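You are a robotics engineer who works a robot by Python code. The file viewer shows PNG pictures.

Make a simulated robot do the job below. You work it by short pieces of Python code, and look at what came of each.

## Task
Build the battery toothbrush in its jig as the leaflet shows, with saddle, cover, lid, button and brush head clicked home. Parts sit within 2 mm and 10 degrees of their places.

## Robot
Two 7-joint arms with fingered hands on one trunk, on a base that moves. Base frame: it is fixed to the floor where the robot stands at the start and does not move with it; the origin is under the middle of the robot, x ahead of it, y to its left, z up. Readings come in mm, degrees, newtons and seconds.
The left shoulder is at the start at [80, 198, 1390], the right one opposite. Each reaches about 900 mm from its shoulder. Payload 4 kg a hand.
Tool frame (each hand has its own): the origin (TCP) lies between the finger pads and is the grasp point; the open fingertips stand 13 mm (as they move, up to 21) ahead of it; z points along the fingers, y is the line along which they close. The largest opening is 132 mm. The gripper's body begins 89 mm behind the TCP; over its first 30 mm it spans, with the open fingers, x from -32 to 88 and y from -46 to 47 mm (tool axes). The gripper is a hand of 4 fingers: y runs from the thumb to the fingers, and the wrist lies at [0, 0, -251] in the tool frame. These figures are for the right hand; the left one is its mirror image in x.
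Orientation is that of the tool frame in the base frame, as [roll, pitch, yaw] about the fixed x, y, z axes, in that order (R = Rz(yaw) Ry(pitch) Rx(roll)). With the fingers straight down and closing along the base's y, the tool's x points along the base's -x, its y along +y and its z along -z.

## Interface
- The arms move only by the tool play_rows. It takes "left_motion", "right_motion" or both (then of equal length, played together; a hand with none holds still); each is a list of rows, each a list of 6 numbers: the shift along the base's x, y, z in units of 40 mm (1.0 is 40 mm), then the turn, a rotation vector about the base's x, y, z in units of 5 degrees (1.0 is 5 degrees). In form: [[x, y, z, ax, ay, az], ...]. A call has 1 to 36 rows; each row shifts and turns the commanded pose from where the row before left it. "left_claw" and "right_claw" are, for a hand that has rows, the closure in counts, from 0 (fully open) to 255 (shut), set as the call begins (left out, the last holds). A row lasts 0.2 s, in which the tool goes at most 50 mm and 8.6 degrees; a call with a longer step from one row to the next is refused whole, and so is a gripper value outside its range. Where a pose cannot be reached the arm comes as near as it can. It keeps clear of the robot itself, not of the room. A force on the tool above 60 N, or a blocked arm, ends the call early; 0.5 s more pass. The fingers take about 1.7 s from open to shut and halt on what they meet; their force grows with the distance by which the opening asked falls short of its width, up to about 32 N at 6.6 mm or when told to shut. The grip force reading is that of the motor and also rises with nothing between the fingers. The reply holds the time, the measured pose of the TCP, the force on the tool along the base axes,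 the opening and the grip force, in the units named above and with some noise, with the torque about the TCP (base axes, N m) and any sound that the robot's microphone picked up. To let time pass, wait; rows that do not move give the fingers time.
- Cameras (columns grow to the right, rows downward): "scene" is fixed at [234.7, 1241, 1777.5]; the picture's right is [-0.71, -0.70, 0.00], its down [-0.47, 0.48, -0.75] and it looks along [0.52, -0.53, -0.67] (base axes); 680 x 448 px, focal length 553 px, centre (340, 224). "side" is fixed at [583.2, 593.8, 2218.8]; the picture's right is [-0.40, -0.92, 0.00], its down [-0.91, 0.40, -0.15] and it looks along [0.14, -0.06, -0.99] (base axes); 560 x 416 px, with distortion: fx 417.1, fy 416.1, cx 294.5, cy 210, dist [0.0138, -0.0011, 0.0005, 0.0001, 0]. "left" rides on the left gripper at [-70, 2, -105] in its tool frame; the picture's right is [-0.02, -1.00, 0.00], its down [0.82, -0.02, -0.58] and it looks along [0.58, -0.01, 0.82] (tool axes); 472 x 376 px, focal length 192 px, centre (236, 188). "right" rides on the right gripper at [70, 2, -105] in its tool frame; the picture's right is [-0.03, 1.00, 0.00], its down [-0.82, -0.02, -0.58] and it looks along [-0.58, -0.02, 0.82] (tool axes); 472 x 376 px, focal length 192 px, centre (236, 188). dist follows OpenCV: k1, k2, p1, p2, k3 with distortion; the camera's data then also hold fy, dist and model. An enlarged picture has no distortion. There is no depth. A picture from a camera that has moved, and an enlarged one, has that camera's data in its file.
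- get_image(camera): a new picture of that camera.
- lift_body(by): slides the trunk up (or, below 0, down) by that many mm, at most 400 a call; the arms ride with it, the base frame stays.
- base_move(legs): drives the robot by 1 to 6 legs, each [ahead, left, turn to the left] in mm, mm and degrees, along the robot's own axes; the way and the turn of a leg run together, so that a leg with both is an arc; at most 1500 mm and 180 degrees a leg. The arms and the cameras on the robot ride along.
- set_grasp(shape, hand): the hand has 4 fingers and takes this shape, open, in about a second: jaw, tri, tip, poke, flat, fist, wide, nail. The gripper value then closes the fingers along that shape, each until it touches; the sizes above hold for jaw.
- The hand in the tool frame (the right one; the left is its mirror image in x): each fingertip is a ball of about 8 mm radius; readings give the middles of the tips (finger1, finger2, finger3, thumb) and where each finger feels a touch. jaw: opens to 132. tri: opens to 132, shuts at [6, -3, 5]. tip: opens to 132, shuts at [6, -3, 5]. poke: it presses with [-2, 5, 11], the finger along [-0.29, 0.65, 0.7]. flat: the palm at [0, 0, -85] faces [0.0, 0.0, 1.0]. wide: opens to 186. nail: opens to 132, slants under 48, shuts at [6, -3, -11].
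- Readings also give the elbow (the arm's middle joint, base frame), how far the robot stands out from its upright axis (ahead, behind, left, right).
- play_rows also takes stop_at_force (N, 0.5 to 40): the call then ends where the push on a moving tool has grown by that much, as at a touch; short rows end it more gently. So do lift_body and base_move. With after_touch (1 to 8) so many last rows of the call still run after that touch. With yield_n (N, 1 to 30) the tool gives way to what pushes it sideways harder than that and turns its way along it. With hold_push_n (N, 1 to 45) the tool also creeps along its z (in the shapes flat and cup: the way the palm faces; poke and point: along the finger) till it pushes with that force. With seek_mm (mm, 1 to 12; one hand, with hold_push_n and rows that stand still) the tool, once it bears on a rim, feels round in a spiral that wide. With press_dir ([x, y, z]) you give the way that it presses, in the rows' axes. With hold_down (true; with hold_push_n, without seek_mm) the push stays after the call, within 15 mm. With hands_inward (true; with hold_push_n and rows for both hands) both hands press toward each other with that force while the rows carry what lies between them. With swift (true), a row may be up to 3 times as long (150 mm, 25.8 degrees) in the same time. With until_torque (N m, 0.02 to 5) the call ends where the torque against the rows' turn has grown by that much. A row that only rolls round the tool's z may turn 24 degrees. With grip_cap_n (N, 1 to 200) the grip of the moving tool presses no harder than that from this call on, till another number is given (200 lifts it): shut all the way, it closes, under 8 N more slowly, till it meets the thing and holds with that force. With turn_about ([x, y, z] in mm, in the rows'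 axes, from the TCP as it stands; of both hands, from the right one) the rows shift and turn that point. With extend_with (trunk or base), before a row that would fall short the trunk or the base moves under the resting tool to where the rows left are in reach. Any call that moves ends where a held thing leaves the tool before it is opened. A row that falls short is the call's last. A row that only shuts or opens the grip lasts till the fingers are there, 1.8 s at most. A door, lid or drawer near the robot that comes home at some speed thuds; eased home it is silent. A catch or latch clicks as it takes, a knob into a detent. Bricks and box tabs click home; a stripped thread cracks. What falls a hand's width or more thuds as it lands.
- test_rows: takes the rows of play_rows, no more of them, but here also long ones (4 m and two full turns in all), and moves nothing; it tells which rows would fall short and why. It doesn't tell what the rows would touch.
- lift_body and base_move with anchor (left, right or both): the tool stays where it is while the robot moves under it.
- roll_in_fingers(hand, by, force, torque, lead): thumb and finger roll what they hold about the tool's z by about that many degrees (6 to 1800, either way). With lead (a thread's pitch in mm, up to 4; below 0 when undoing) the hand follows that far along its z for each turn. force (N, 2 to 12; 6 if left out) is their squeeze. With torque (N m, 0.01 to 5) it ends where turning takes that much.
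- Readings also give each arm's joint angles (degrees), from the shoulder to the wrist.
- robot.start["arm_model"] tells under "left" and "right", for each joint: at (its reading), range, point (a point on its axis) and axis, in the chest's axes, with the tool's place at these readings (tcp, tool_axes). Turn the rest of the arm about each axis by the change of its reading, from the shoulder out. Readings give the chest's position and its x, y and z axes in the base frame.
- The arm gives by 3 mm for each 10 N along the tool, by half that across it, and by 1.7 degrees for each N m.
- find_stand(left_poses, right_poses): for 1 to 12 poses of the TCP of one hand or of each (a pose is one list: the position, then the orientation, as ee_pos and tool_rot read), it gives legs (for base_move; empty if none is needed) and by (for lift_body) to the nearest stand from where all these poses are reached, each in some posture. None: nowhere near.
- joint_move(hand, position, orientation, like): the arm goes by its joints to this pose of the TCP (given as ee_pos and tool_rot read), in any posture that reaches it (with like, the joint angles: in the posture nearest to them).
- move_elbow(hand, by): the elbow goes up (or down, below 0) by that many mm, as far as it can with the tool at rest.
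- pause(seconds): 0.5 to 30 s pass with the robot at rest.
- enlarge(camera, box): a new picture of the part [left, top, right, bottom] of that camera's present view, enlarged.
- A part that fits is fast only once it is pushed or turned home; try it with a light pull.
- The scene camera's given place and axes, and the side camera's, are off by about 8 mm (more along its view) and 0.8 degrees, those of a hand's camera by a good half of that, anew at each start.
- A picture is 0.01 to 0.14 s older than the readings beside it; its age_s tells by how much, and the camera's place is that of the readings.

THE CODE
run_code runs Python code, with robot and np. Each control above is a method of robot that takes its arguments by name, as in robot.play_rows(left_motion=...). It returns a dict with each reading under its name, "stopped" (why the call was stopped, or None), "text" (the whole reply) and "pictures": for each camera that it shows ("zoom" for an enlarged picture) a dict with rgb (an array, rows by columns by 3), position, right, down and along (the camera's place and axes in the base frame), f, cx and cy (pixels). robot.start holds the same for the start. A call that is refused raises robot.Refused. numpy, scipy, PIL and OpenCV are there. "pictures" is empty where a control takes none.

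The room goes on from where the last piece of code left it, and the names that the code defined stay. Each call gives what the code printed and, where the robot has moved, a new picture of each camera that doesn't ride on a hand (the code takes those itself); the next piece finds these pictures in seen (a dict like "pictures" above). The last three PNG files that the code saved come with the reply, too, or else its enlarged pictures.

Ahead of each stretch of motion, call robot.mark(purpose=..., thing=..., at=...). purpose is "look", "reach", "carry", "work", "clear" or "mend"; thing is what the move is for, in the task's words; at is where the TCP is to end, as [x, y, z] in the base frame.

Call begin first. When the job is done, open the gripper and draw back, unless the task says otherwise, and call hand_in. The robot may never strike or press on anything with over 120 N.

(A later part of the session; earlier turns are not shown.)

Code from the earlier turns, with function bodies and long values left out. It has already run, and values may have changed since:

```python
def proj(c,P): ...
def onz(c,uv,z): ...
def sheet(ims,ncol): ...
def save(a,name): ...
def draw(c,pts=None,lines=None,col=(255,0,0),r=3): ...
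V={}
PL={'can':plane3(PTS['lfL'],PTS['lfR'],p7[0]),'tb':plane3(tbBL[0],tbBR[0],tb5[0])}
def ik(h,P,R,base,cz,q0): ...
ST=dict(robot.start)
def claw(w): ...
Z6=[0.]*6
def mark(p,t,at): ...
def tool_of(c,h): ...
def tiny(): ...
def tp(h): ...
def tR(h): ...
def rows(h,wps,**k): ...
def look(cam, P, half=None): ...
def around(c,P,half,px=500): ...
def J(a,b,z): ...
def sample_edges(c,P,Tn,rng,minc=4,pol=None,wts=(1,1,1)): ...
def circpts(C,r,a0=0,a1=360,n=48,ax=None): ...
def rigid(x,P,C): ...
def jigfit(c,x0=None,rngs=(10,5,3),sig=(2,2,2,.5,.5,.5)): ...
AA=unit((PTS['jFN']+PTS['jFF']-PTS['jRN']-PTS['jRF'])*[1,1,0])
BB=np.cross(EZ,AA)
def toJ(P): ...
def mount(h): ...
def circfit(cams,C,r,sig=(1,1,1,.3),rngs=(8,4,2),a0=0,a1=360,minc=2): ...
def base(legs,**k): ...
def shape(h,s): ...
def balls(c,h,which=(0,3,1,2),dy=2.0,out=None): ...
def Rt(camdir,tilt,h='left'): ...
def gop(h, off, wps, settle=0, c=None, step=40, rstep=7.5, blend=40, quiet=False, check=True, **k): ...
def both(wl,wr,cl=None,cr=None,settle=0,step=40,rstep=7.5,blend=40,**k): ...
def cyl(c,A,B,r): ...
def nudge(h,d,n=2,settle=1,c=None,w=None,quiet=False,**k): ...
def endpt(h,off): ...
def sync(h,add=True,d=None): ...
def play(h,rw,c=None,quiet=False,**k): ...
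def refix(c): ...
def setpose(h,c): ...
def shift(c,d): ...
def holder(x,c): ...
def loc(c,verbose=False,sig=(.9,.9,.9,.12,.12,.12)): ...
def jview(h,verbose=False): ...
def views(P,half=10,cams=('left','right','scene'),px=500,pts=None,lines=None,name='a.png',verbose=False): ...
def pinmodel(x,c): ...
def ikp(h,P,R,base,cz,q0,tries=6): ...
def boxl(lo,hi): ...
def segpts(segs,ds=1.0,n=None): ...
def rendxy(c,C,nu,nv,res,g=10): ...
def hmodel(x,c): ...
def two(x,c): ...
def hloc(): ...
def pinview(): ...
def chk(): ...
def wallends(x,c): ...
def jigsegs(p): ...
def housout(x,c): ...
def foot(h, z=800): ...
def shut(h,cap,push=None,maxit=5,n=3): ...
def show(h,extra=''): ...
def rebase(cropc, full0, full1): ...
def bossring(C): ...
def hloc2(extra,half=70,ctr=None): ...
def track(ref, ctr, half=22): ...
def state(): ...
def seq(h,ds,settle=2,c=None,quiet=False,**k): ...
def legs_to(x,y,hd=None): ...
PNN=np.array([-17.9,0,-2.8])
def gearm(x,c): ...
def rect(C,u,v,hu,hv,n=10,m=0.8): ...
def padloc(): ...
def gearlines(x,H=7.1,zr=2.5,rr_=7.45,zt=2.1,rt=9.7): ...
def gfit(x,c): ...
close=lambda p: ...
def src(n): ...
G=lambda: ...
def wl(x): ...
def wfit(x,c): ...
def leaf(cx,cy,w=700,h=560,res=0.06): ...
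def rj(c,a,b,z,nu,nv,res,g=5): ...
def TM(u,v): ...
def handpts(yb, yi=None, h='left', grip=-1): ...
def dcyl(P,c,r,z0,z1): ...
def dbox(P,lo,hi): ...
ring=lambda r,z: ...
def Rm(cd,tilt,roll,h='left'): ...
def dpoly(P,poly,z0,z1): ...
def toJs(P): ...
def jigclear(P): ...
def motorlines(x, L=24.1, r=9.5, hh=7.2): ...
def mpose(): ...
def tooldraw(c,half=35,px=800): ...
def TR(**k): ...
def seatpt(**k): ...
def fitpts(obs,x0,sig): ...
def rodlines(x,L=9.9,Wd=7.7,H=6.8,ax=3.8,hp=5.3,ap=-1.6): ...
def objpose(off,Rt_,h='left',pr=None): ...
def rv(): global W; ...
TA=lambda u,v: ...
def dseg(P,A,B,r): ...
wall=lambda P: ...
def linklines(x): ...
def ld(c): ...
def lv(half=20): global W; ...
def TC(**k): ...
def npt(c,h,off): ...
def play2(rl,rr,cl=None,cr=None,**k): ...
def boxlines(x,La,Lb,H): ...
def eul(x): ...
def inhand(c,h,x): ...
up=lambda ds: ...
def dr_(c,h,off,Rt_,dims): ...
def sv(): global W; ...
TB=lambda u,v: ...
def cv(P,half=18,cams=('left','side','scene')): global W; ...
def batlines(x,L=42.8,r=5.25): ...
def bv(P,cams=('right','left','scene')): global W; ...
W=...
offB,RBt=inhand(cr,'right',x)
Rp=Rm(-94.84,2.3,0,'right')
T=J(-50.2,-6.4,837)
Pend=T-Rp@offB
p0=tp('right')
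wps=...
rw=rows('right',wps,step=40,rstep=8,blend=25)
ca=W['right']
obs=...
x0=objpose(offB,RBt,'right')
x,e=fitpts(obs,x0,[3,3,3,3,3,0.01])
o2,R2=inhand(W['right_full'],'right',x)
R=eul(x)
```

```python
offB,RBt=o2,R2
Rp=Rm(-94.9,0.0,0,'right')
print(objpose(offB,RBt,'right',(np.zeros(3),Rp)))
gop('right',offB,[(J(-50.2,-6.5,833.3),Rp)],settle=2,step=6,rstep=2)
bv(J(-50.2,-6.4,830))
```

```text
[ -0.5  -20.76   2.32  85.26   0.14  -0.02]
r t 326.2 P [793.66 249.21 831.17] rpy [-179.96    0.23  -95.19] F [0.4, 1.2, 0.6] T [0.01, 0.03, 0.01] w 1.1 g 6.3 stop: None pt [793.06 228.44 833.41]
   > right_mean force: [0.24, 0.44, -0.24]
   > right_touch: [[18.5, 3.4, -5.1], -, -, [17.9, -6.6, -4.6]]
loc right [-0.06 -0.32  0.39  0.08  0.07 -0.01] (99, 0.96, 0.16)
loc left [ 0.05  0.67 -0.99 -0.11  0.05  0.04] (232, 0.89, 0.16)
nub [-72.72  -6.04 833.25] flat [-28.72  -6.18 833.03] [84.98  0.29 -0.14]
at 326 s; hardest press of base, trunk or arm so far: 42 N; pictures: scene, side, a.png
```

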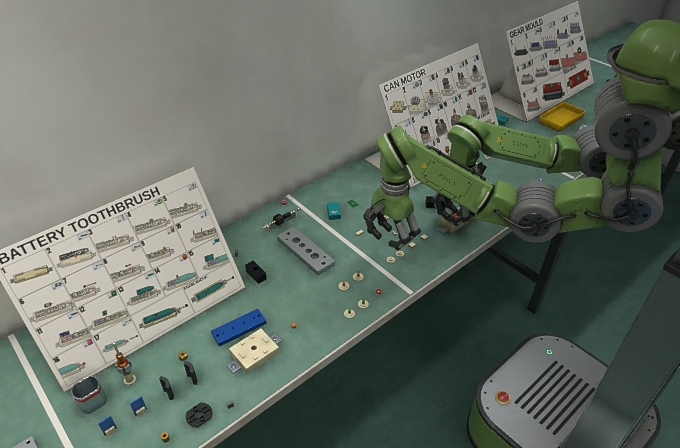

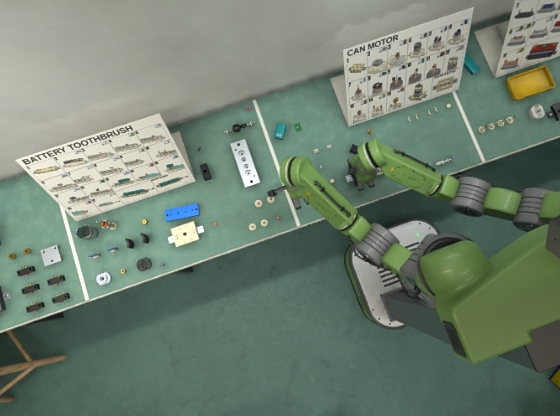

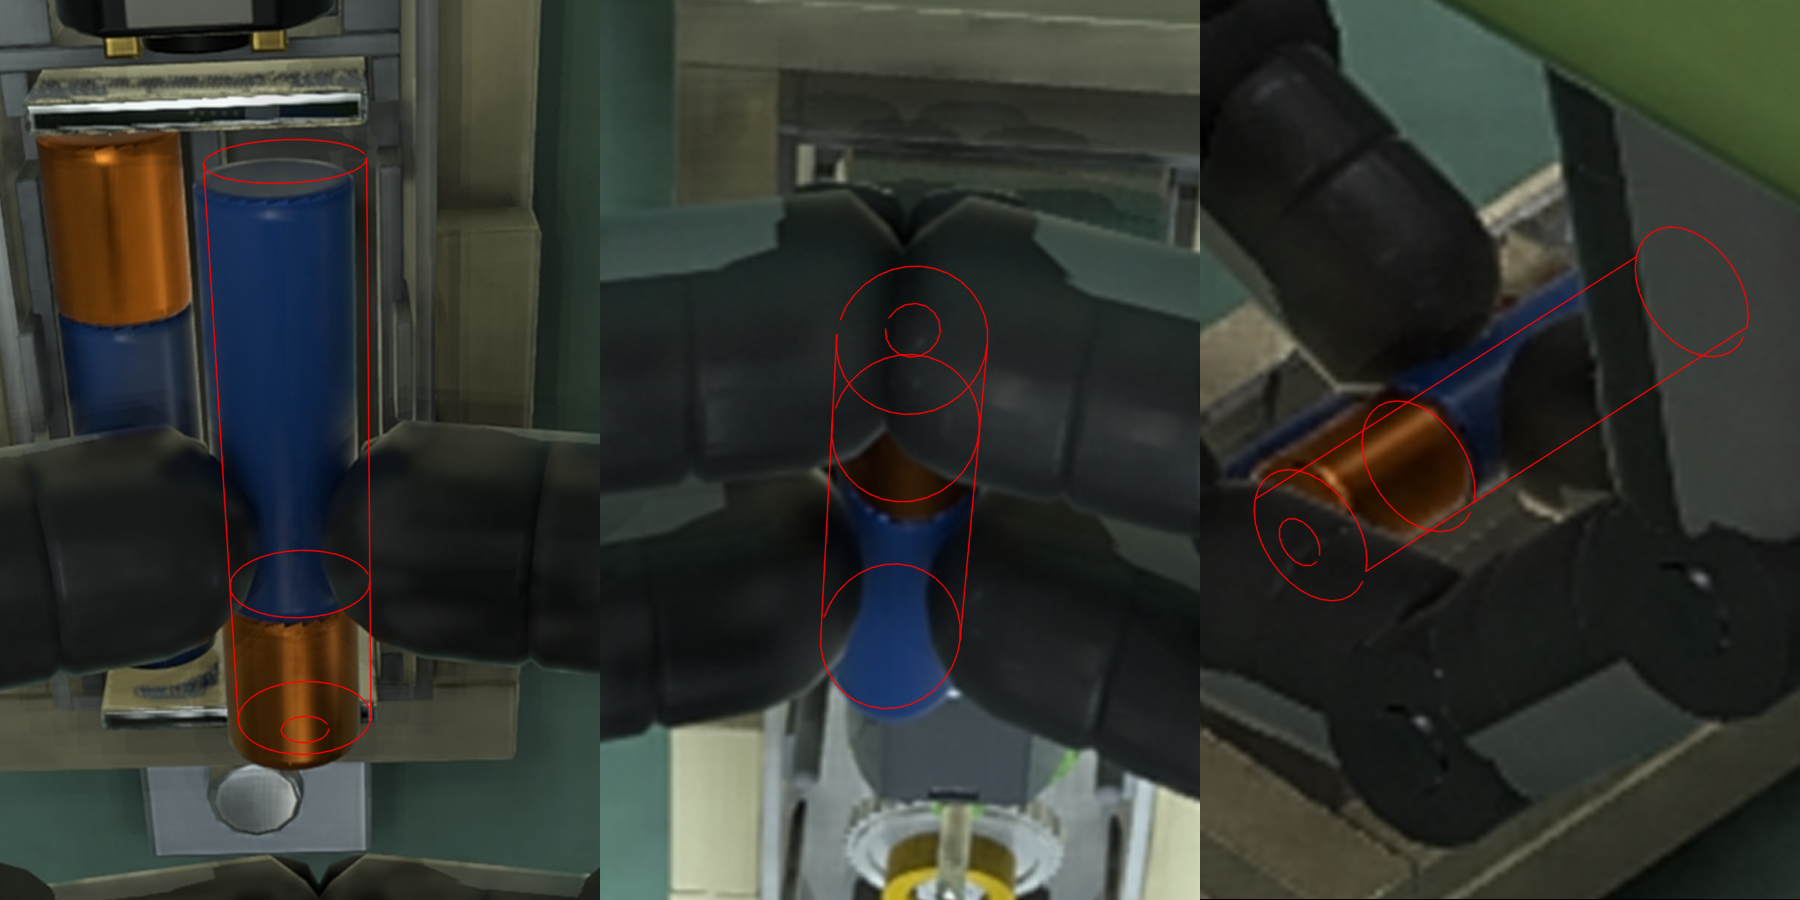

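```python
ca=W['right']
obs=[(ca,np.array([273,202.]),(-21.4,0,5.25)),(ca,np.array([274,158.]),(-21.4,0,-5.25)),(ca,np.array([193,184.]),(-21.4,-5.25,0)),(ca,np.array([354,181.]),(-21.4,5.25,0)),
     (ca,np.array([295,769.]),(21.4,0,5.25)),(ca,np.array([229,732.]),(21.4,-5.25,0)),(ca,np.array([359,730.]),(21.4,5.25,0)),(ca,np.array([292,625.]),(9.3,0,5.25)),
     (W['left'],np.array([888-600,718.]),(-21.4,0,5.25)),(W['left'],np.array([904-600,521.]),(9.3,0,5.25))]
x0=objpose(offB,RBt,'right'); x0[5]=0
x,e=fitpts(obs,x0,[3,3,3,3,3,0.01]); print(toJ(x[:3]),x[3:],e)
def inhand(c,h,x):
    p,R=(c['tp'],c['tR']) if 'q' in c else tool_of(c,h)
    return R.T@(x[:3]-p),R.T@eul(x)
offB,RBt=inhand(W['right_full'],'right',x); print(offB,RBt)
R=eul(x); print('nub',toJ(x[:3]+22.6*R[:,0]),'flat',toJ(x[:3]-21.4*R[:,0]))
for uv in [(200,130),(330,127),(200,104),(330,100),(160,708),(160,724)]: print(uv,toJ(onz(ca,uv,827.3)))
print('bat1',toJ(onz(ca,(60,305),819)),toJ(onz(ca,(190,305),819)))
save(sheet([draw(W[k],None,batlines(x)) for k in('right','left','scene')],3),'a.png')
```

```text
[-50.84  -5.43 834.36] [84.92  0.41 -0.  ] [[-0.02 -0.1 ]
 [ 0.13 -0.17]
 [-0.03 -0.31]
 [ 0.16 -0.43]
 [-0.02  0.18]
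 [-0.02  0.19]
 [ 0.24  0.12]
 [-0.18  0.62]
 [ 0.15  0.22]
 [ 0.12 -0.46]]
[19.99 -1.96 -3.53] [[-1.  0.  0.]
 [ 0.  1. -0.]
 [-0. -0. -1.]]
nub [-73.44  -5.34 834.52] flat [-29.44  -5.52 834.2 ]
(200, 130) [-28.08  -0.45 827.3 ]
(330, 127) [-28.17  -9.18 827.3 ]
(200, 104) [-26.42  -0.57 827.3 ]
(330, 100) [-26.45  -9.22 827.3 ]
(160, 708) [-74.28   6.07 827.3 ]
(160, 724) [-75.88   6.2  827.3 ]
bat1 [-42.65  11.76 819.  ] [-42.97   1.81 819.  ]
at 326 s; hardest press of base, trunk or arm so far: 42 N; pictures: a.png
```

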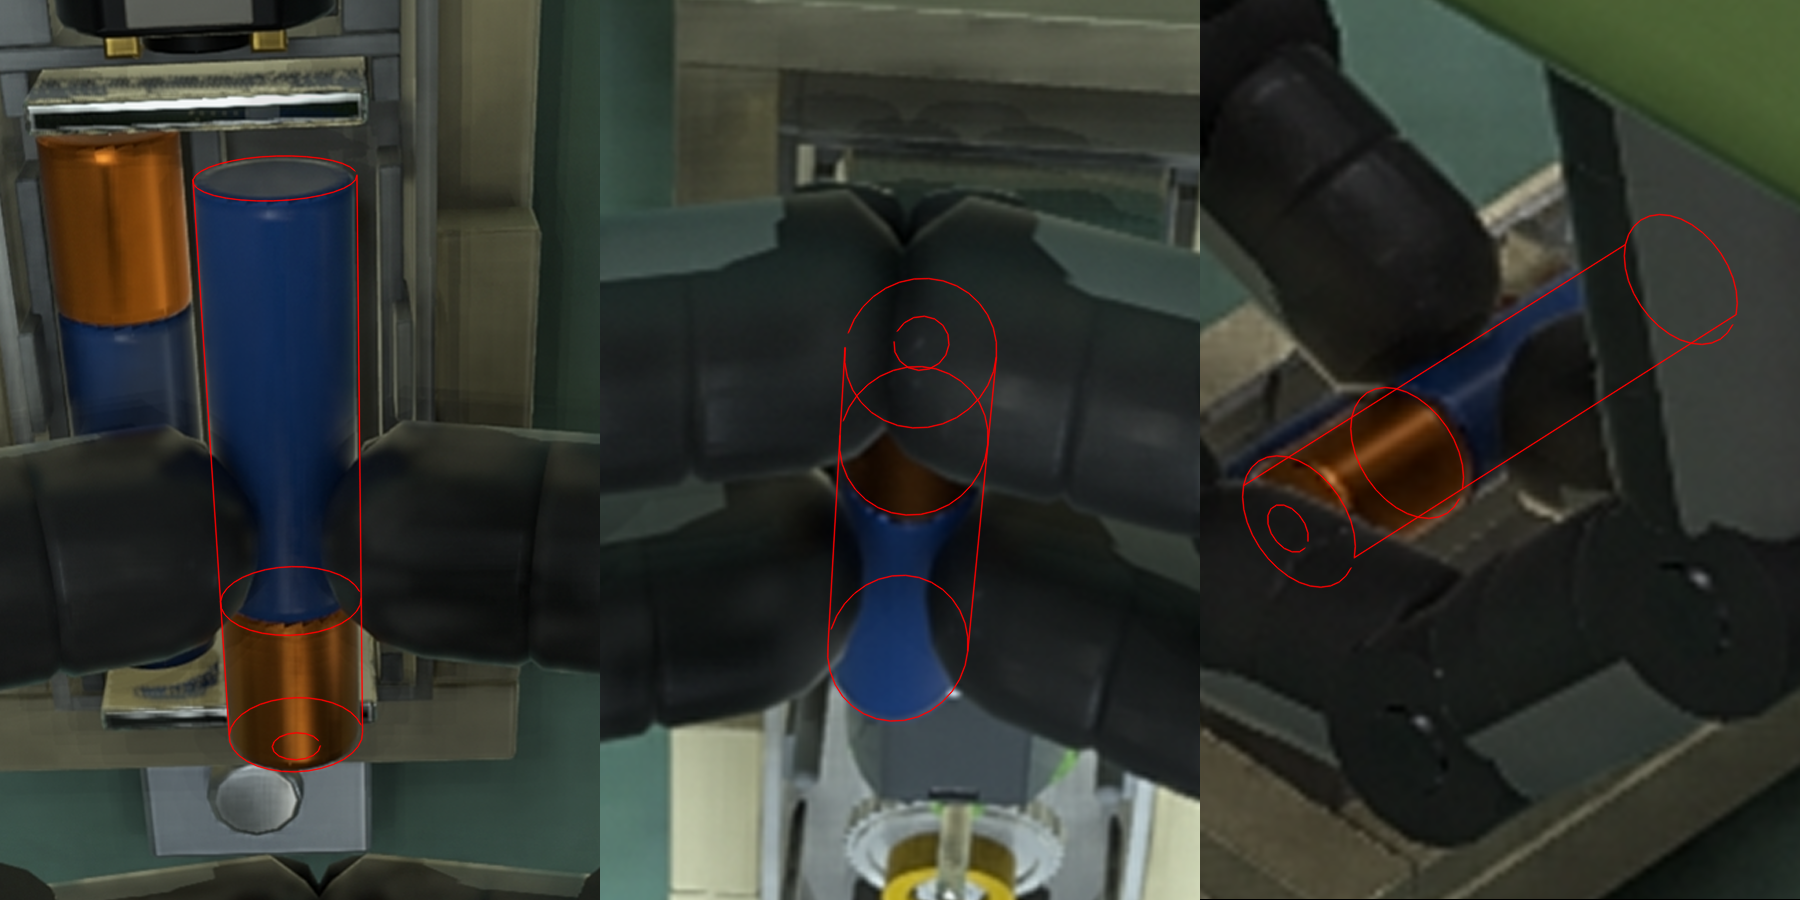

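```python
d=0.15*AA-0.7*BB
seq('right',[d+[0,0,-2.2],[0,0,-2.2],[0,0,-2.2],[0,0,-2.0]],settle=2,stop_at_force=2.5)
bv(J(-50.2,-6.4,826))
```

```text
r t 327.5 P [793.26 249.08 822.21] rpy [-179.92    0.1   -95.1 ] F [0.2, -0.6, 0.0] T [-0.05, 0.02, 0.01] w 1.1 g 5.6 stop: None 
   > right_mean force: [0.32, -0.03, -0.52]
   > right_touch: [[17.9, 4.4, -3.6], -, -, [18.2, -6.2, -4.1]]
loc right [-0.02 -0.12 -0.14 -0.04  0.02  0.05] (104, 0.86, 0.33)
loc left [-0.72 -1.08  0.4   0.01  0.03  0.12] (239, 0.95, 0.15)
nub [-73.37  -5.98 825.99] flat [-29.37  -6.13 825.68] [84.95  0.4   0.02]
at 328 s; hardest press of base, trunk or arm so far: 42 N; pictures: scene, side, a.png
```

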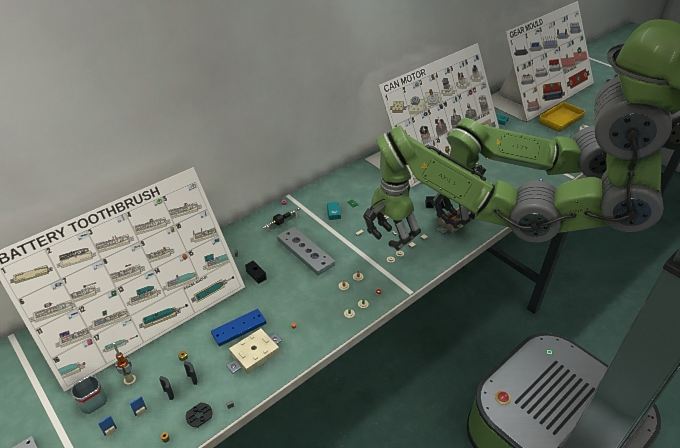

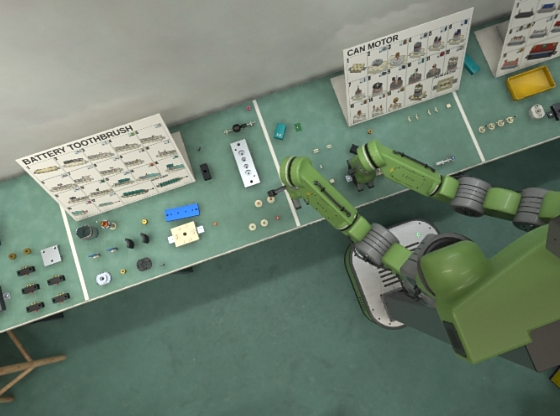

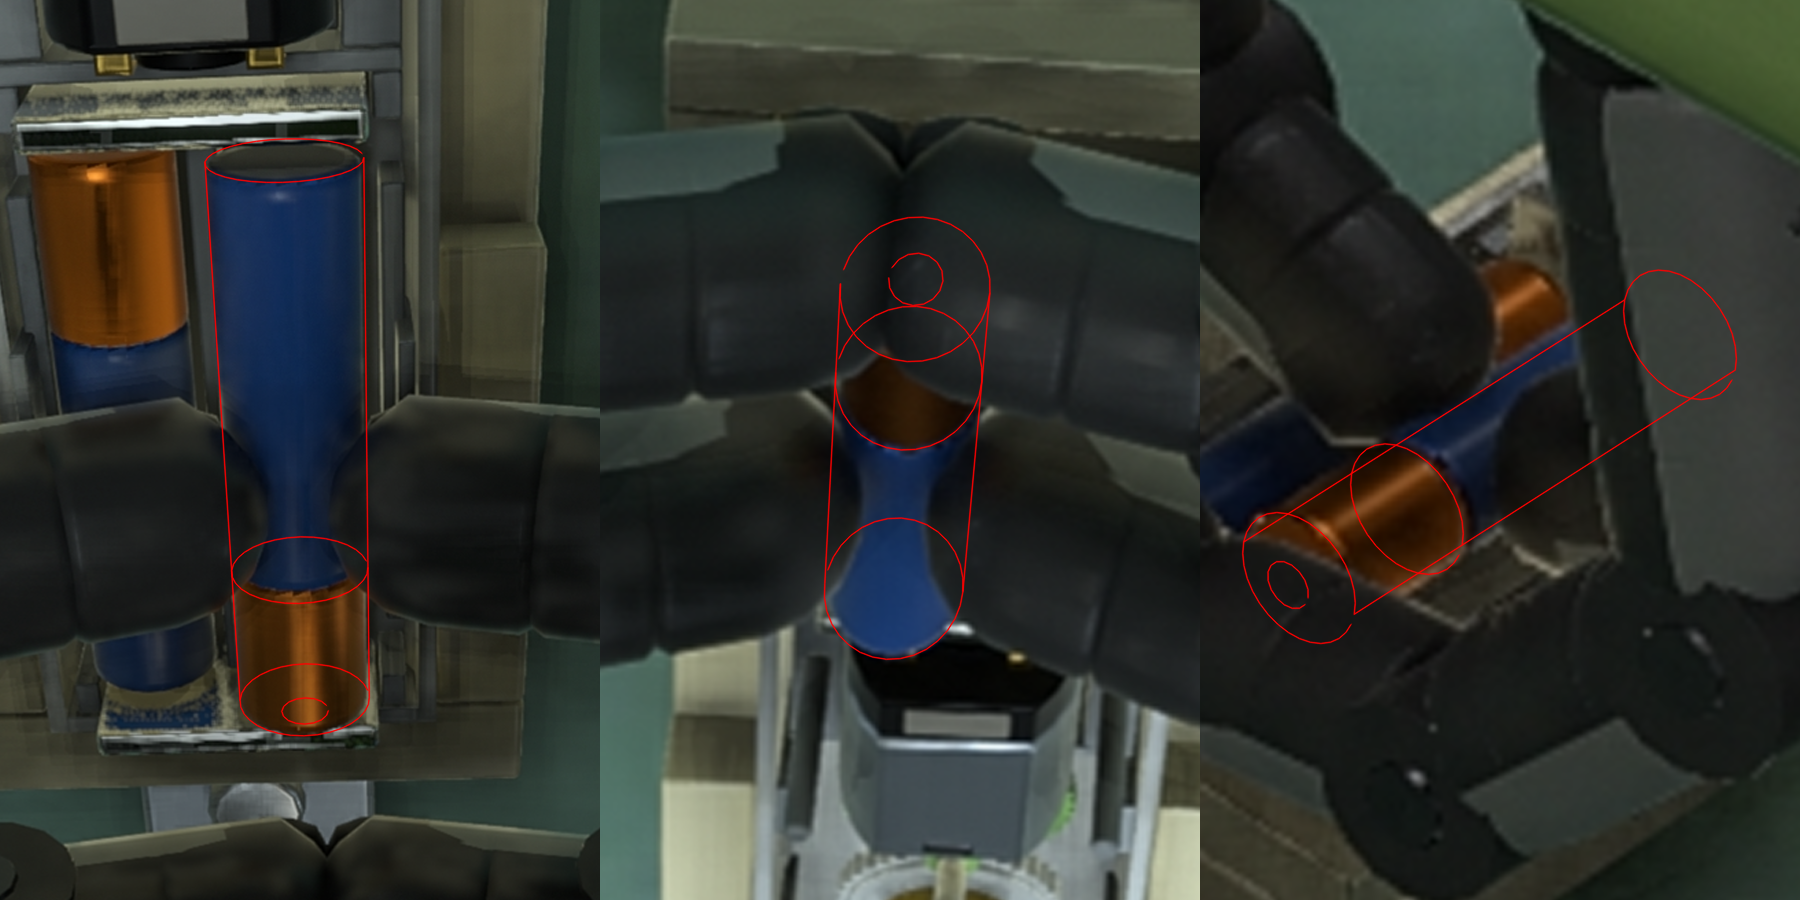

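```python
mark('clear','second battery',tp('right'))
play('right',[Z6]*4,c=claw(11))
W=views(J(-50.2,-3,820),(22,33),cams=('right','left','scene'),px=600,verbose=True,lines=lambda c:batlines(np.r_[J(-50.2,-6.4,819),85.16,0,0]))
```

```text
r t 329.3 P [793.31 249.14 822.29] rpy [-179.93    0.11  -95.11] F [0.4, -0.5, -0.1] T [-0.01, 0.02, 0.01] w 10.7 g 0.0 stop: None 
   > right_mean force: [-0.19, 0.05, -0.21]
loc right [-0.31 -0.24 -0.27 -0.01 -0.17  0.11] (97, 0.88, 0.24)
loc left [-0.37 -0.05 -0.19 -0.02 -0.02  0.13] (253, 0.84, 0.18)
at 329 s; hardest press of base, trunk or arm so far: 42 N; pictures: scene, side, a.png
```

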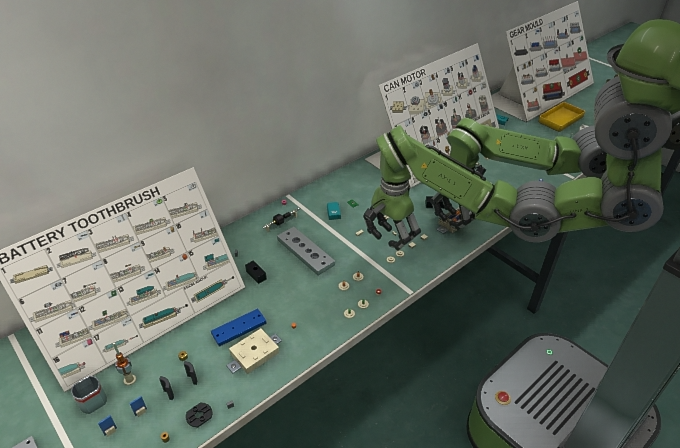

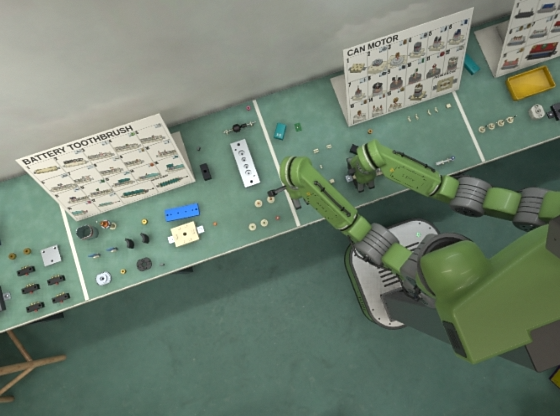

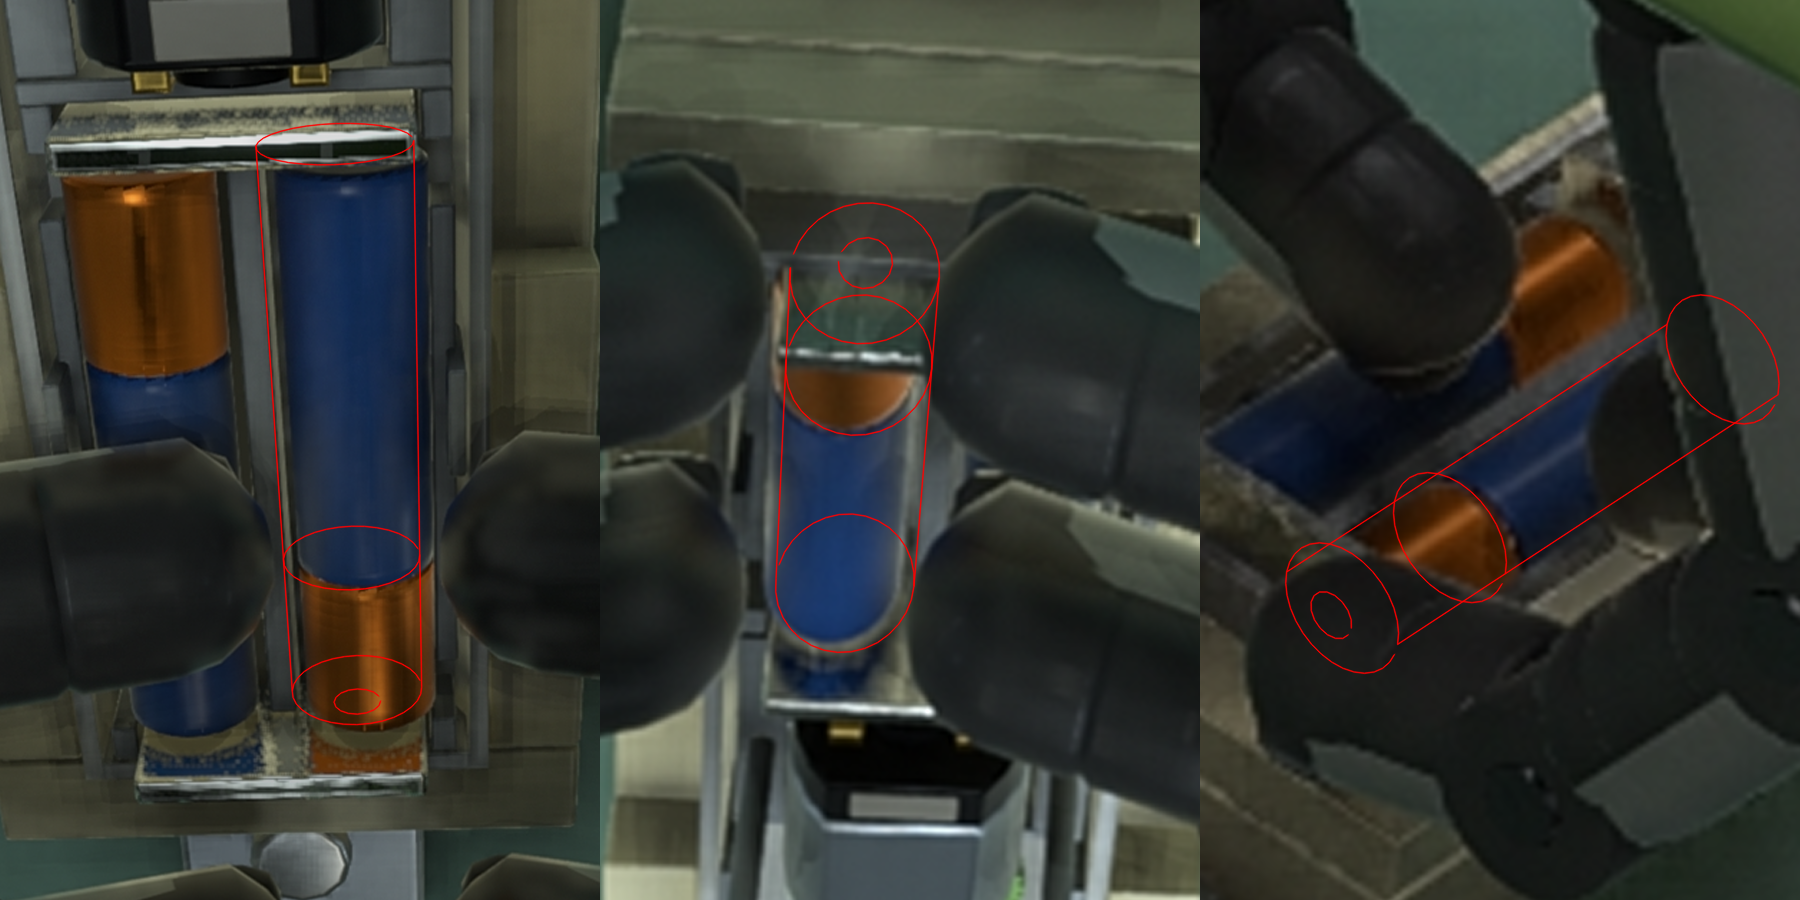

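```python
p=PL['tb']
ims=[leaf(170,770,800,600,0.09),leaf(520,770,800,600,0.09),leaf(860,750,800,600,0.09),leaf(1180,770,800,600,0.09)]
save(sheet(ims,2),'a.png')
ims=[leaf(1500,760,800,600,0.09),leaf(190,1010,800,600,0.1),leaf(540,1020,800,600,0.1),leaf(950,1000,800,600,0.13)]
save(sheet(ims,2),'b.png')
```

```text
at 329 s; hardest press of base, trunk or arm so far: 42 N; pictures: a.png, b.png
```

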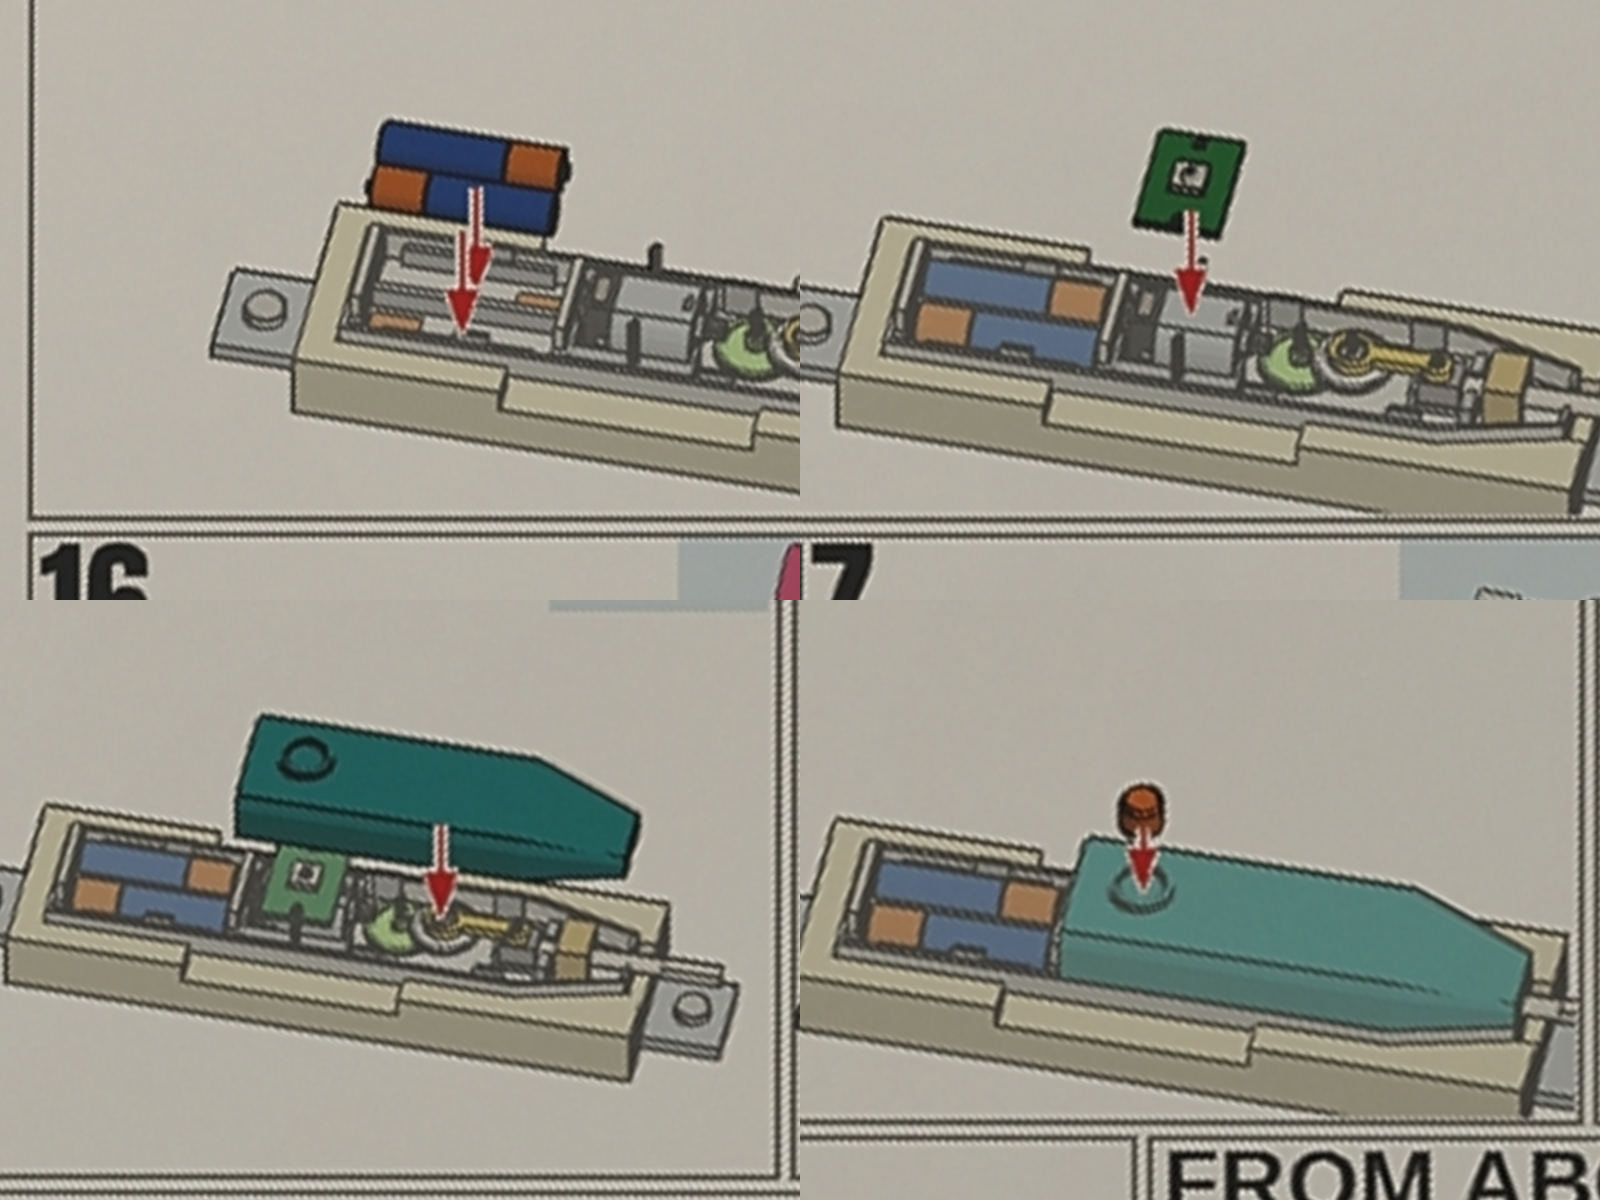

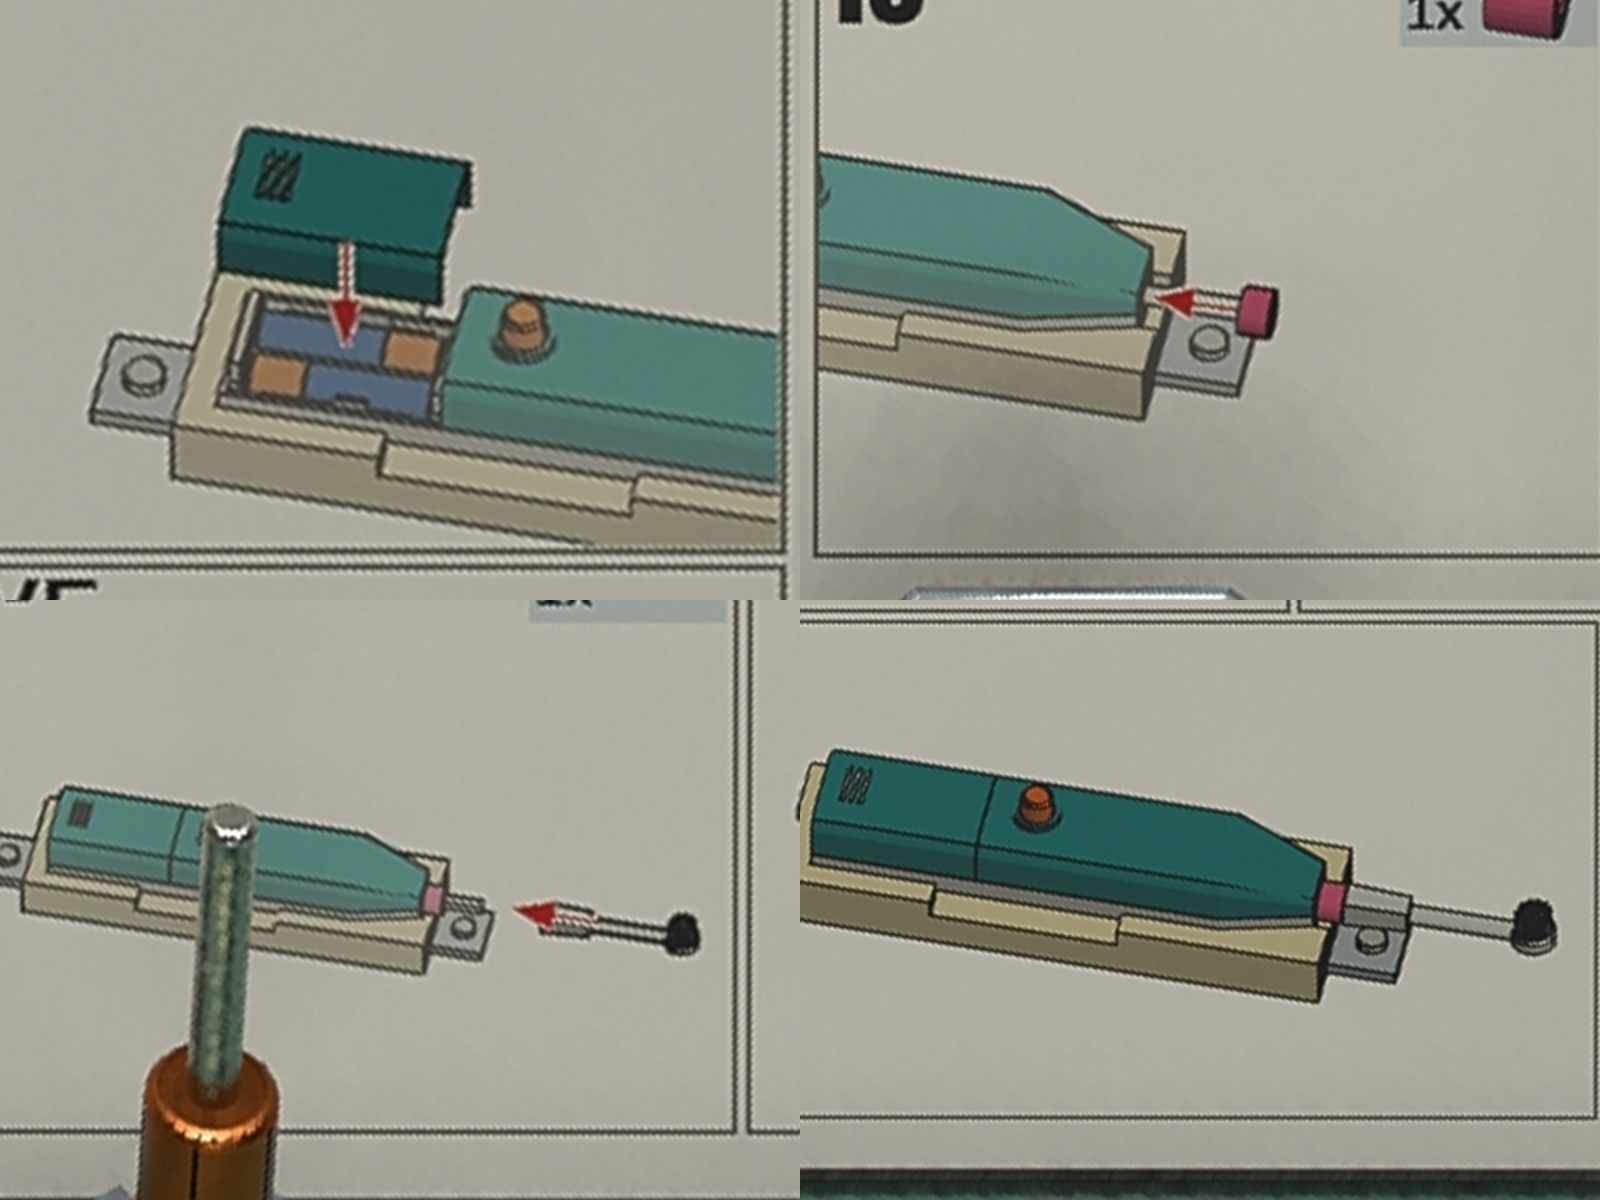

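```python
PC=np.array([1044.7,360.2,801.6])
cs=look('scene',PC,40); cd_=look('side',PC,40); cl=look('left',PC,40)
xp=np.r_[PC,-10,0,0]
ims=[draw(around(c,PC,(30,25),600),None,boxlines(xp,28.4,19.6,1.6)) for c in (cs,cd_)]
for k in ('L3','L13','L14','L15','L16','L17'):
    try:
        u=proj(V[k],PC); print(k,u,V[k]['rgb'].shape,np.linalg.norm(V[k]['position']-PC))
    except Exception as e: print(k,e)
ims.append(draw(around(V['L3'],PC,(30,25),600),None,boxlines(xp,28.4,19.6,1.6)))
save(sheet(ims,3),'a.png')
save(sheet([rendxy(look('side',[1040,400,800],130),[1040,400,800],800,800,0.3,20),rendxy(look('scene',[1040,400,800],130),[1040,400,800],800,800,0.3,20)],2),'b.png')
```

```text
L3 [1977.9   736.77] (1863, 2835, 3) 158.90543390146698
L13 [2126.89 2985.02] (1004, 1004, 3) 604.7005389248411
L14 [ -84.05 1626.32] (1873, 1939, 3) 374.4241793283827
L15 [-226.82 1093.48] (1347, 1347, 3) 435.22751800065714
L16 [-2815.12  -924.96] (772, 772, 3) 329.82045823814997
L17 [ 4842.01 -2048.75] (1492, 1492, 3) 283.7065513570491
at 329 s; hardest press of base, trunk or arm so far: 42 N; pictures: a.png, b.png
```

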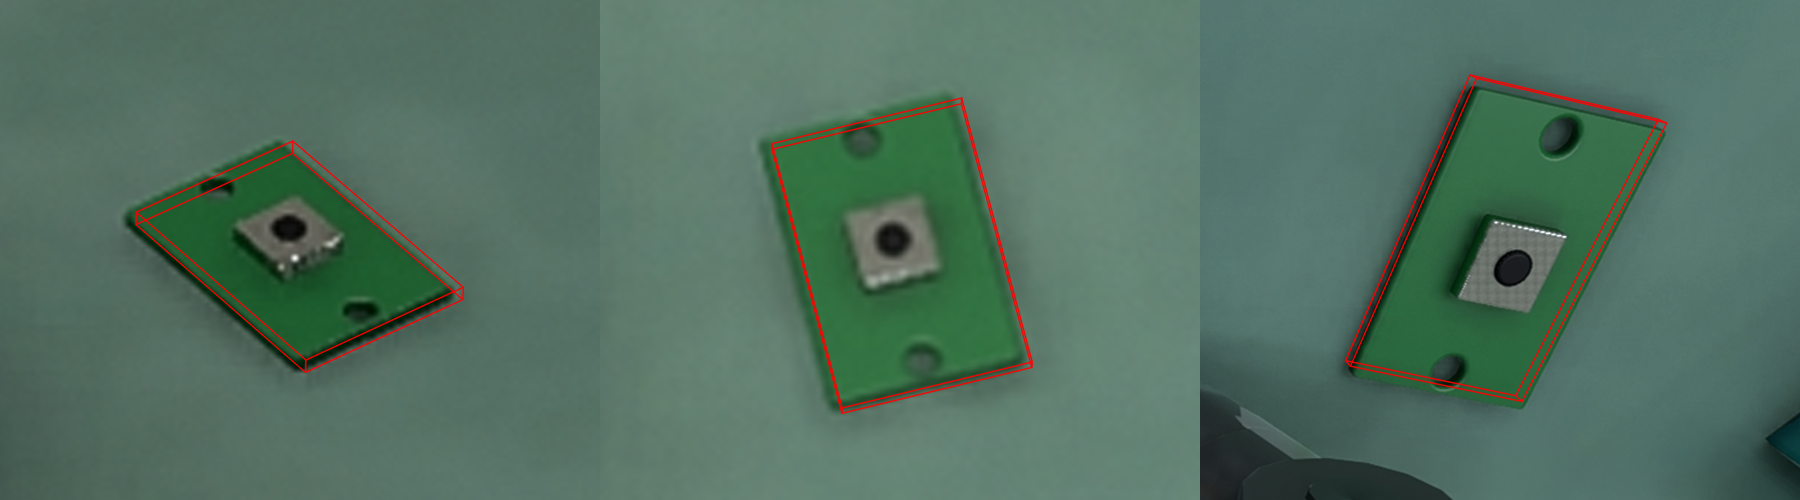

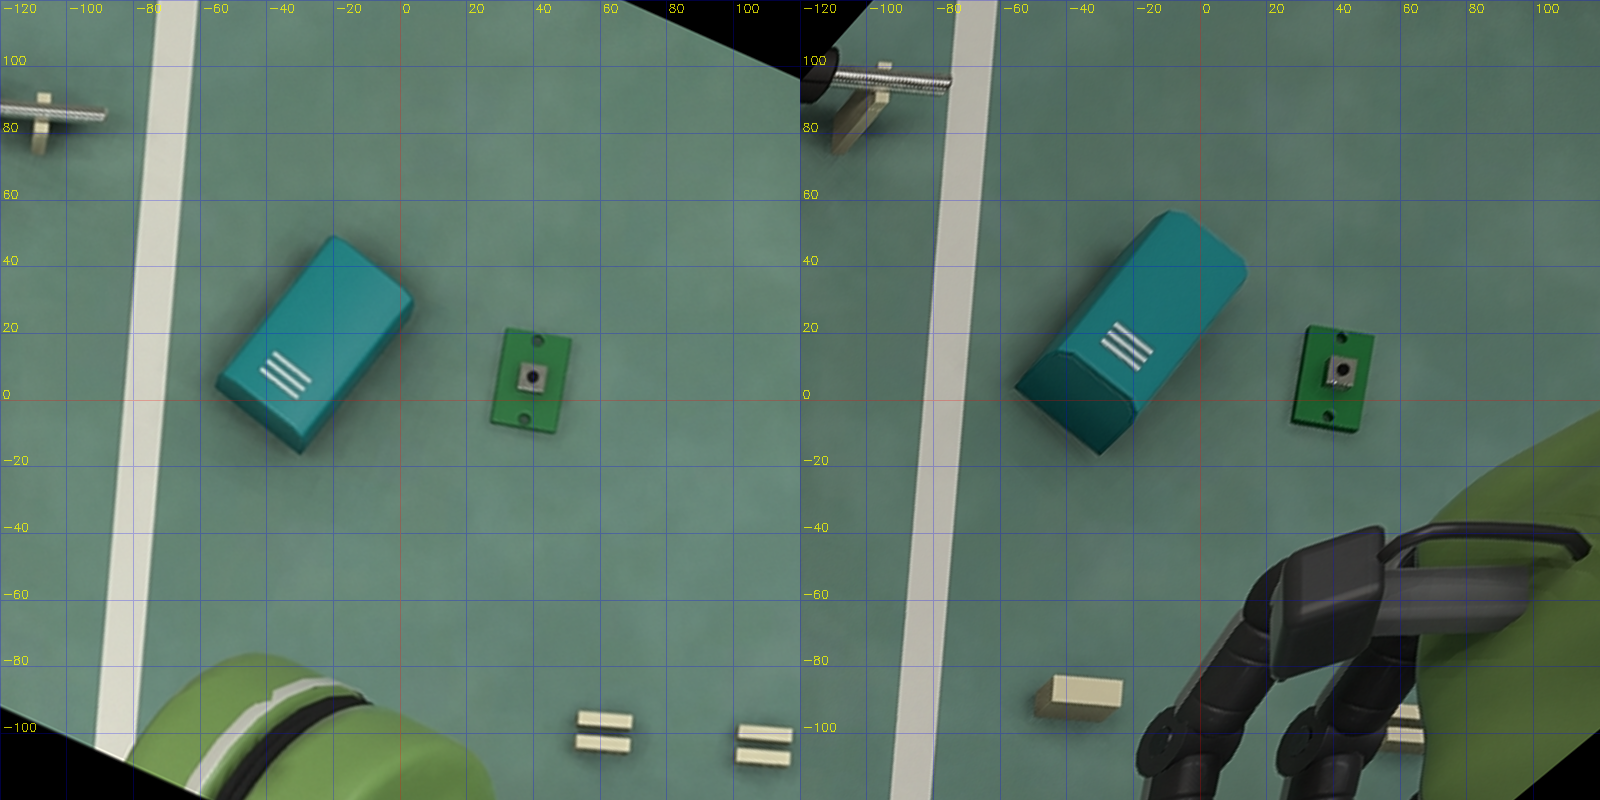

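```python
PC=np.array([1045.0,360.6,800.0])
RP=Rt(80,4)
wl=[(np.array([930,415,885.]),Rt(85,2)),(PC+[-12,5,40]-RP@PNN,RP),(PC+[0,0,13]-RP@PNN,RP)]
pr=tp('right')
wr=[(pr+[0,0,45],tR('right')),(np.array([785,150,890.]),tR('right')),(np.array([782,15,890.]),Rt(-94.84,0,'right'))]
rl=rows('left',wl,step=30,blend=25); rr=rows('right',wr,step=30,blend=25); n=max(len(rl),len(rr))
rl=rows('left',wl,step=30,blend=25,n=n); rr=rows('right',wr,step=30,blend=25,n=n)
print(n,robot.test_rows(left_motion=rl,right_motion=rr)['text'][:400])
print(robot.test_rows(left_motion=rl+[[0,0,-.36,0,0,0]])['text'][:300])
print(np.round(rr,2))
print(ik('left',PC-RP@PNN,RP,ST['robot x, y, heading'],1285,np.array(ST['left_joint angles'])))
tiny()
```

```text
11 every row is in reach
left fingertips at the last pose, as now bent (base frame): [[1024.0, 363.0, 821.0], [1018.0, 327.0, 823.0], [1058.0, 320.0, 824.0], [1064.0, 357.0, 821.0]]
right fingertips at the last pose, as now bent (base frame): [[767.0, -2.0, 901.0], [771.0, 34.0, 900.0], [796.0, 31.0, 901.0], [794.0, -5.0, 901.0]]
every row is in reach
left fingertips at the last pose, as now bent (base frame): [[1024.0, 363.0, 807.0], [1018.0, 327.0, 808.0], [1058.0, 320.0, 810.0], [1064.0, 357.0, 807.0]]
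[[ 0.    0.    0.26  0.    0.    0.  ]
 [-0.   -0.06  0.63  0.    0.    0.  ]
 [-0.04 -0.48  0.36  0.    0.    0.  ]
 [-0.06 -0.72  0.16  0.    0.    0.  ]
 [-0.06 -0.72  0.16 -0.   -0.    0.  ]
 [-0.04 -0.71  0.1  -0.   -0.    0.01]
 [-0.02 -0.74  0.01 -0.   -0.    0.02]
 [-0.02 -0.75  0.   -0.   -0.    0.02]
 [-0.02 -0.75  0.   -0.   -0.    0.02]
 [-0.01 -0.67  0.   -0.   -0.    0.01]
 [-0.01 -0.25  0.   -0.   -0.    0.01]]
(array([  10.18,   44.33,   13.5 ,   27.89,   37.11, -105.25, -162.91]), np.float64(0.01453283151117241), array([1385.6 , 1285.5 , 1165.69, 1107.15, 1064.21, 1049.25,  979.42]))
at 329 s; hardest press of base, trunk or arm so far: 42 N; pictures: scene, side, z.png
```

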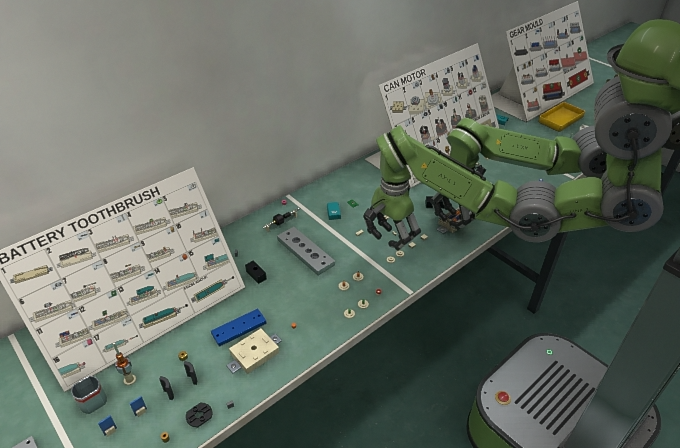

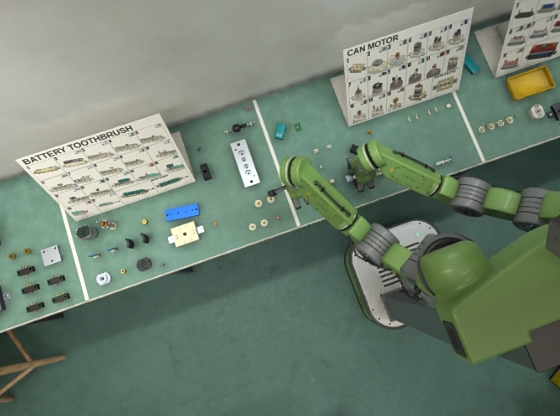

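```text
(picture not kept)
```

```python
mark('reach','circuit board',PC-RP@PNN)
play2(rl+[Z6]*2,rr+[Z6]*2,cl=claw(31))
print(ST['left_joint angles'],ST['left_fingertips'])
def pcblines(x,La=28.4,Lb=19.6):
    R=eul(x); a,b,u=R.T; o=x[:3]
    return boxlines(x,La,Lb,1.6)+[list(circpts(o+s*11.9*a,1.65,0,360,16,(a,b))[0]) for s in(1,-1)]
xp=np.r_[1045,360.6,801.6,-10,0,0]
cl=look('left',PC,45); cs=look('scene',PC,40)
Wp=[around(c,PC+[0,0,4],(34,26),850) for c in (cl,cs)]
print(npt(cl,'left',PNN))
save(sheet([draw(c,None,pcblines(xp)) for c in Wp],2),'a.png')
```

```text
l t 332.1 P [1041.16  342.04  811.99] rpy [179.9   -4.24 -99.56] F [-1.1, -1.1, -0.2] T [0.0, -0.02, 0.0] w 28.7 g 0.0 stop: None 
   > left_mean force: [0.59, -0.19, -0.21]
r t 332.1 P [781.09  14.42 889.75] rpy [179.86   0.24 -94.59] F [0.6, 0.8, 0.2] T [0.02, 0.02, 0.0] w 10.7 g 0.1 stop: None 
   > right_mean force: [-0.21, -0.16, -0.32]
[10.2, 41.6, 16.5, 30.7, 39.1, -109.2, -160.4] [[-18.4, 22.9, -11.5], [17.8, 24.9, -10.4], [18.8, -23.3, -11.0], [-18.8, -22.9, -10.7]]
[1043.7   360.04  813.84]
at 332 s; hardest press of base, trunk or arm so far: 42 N; pictures: scene, side, a.png
```

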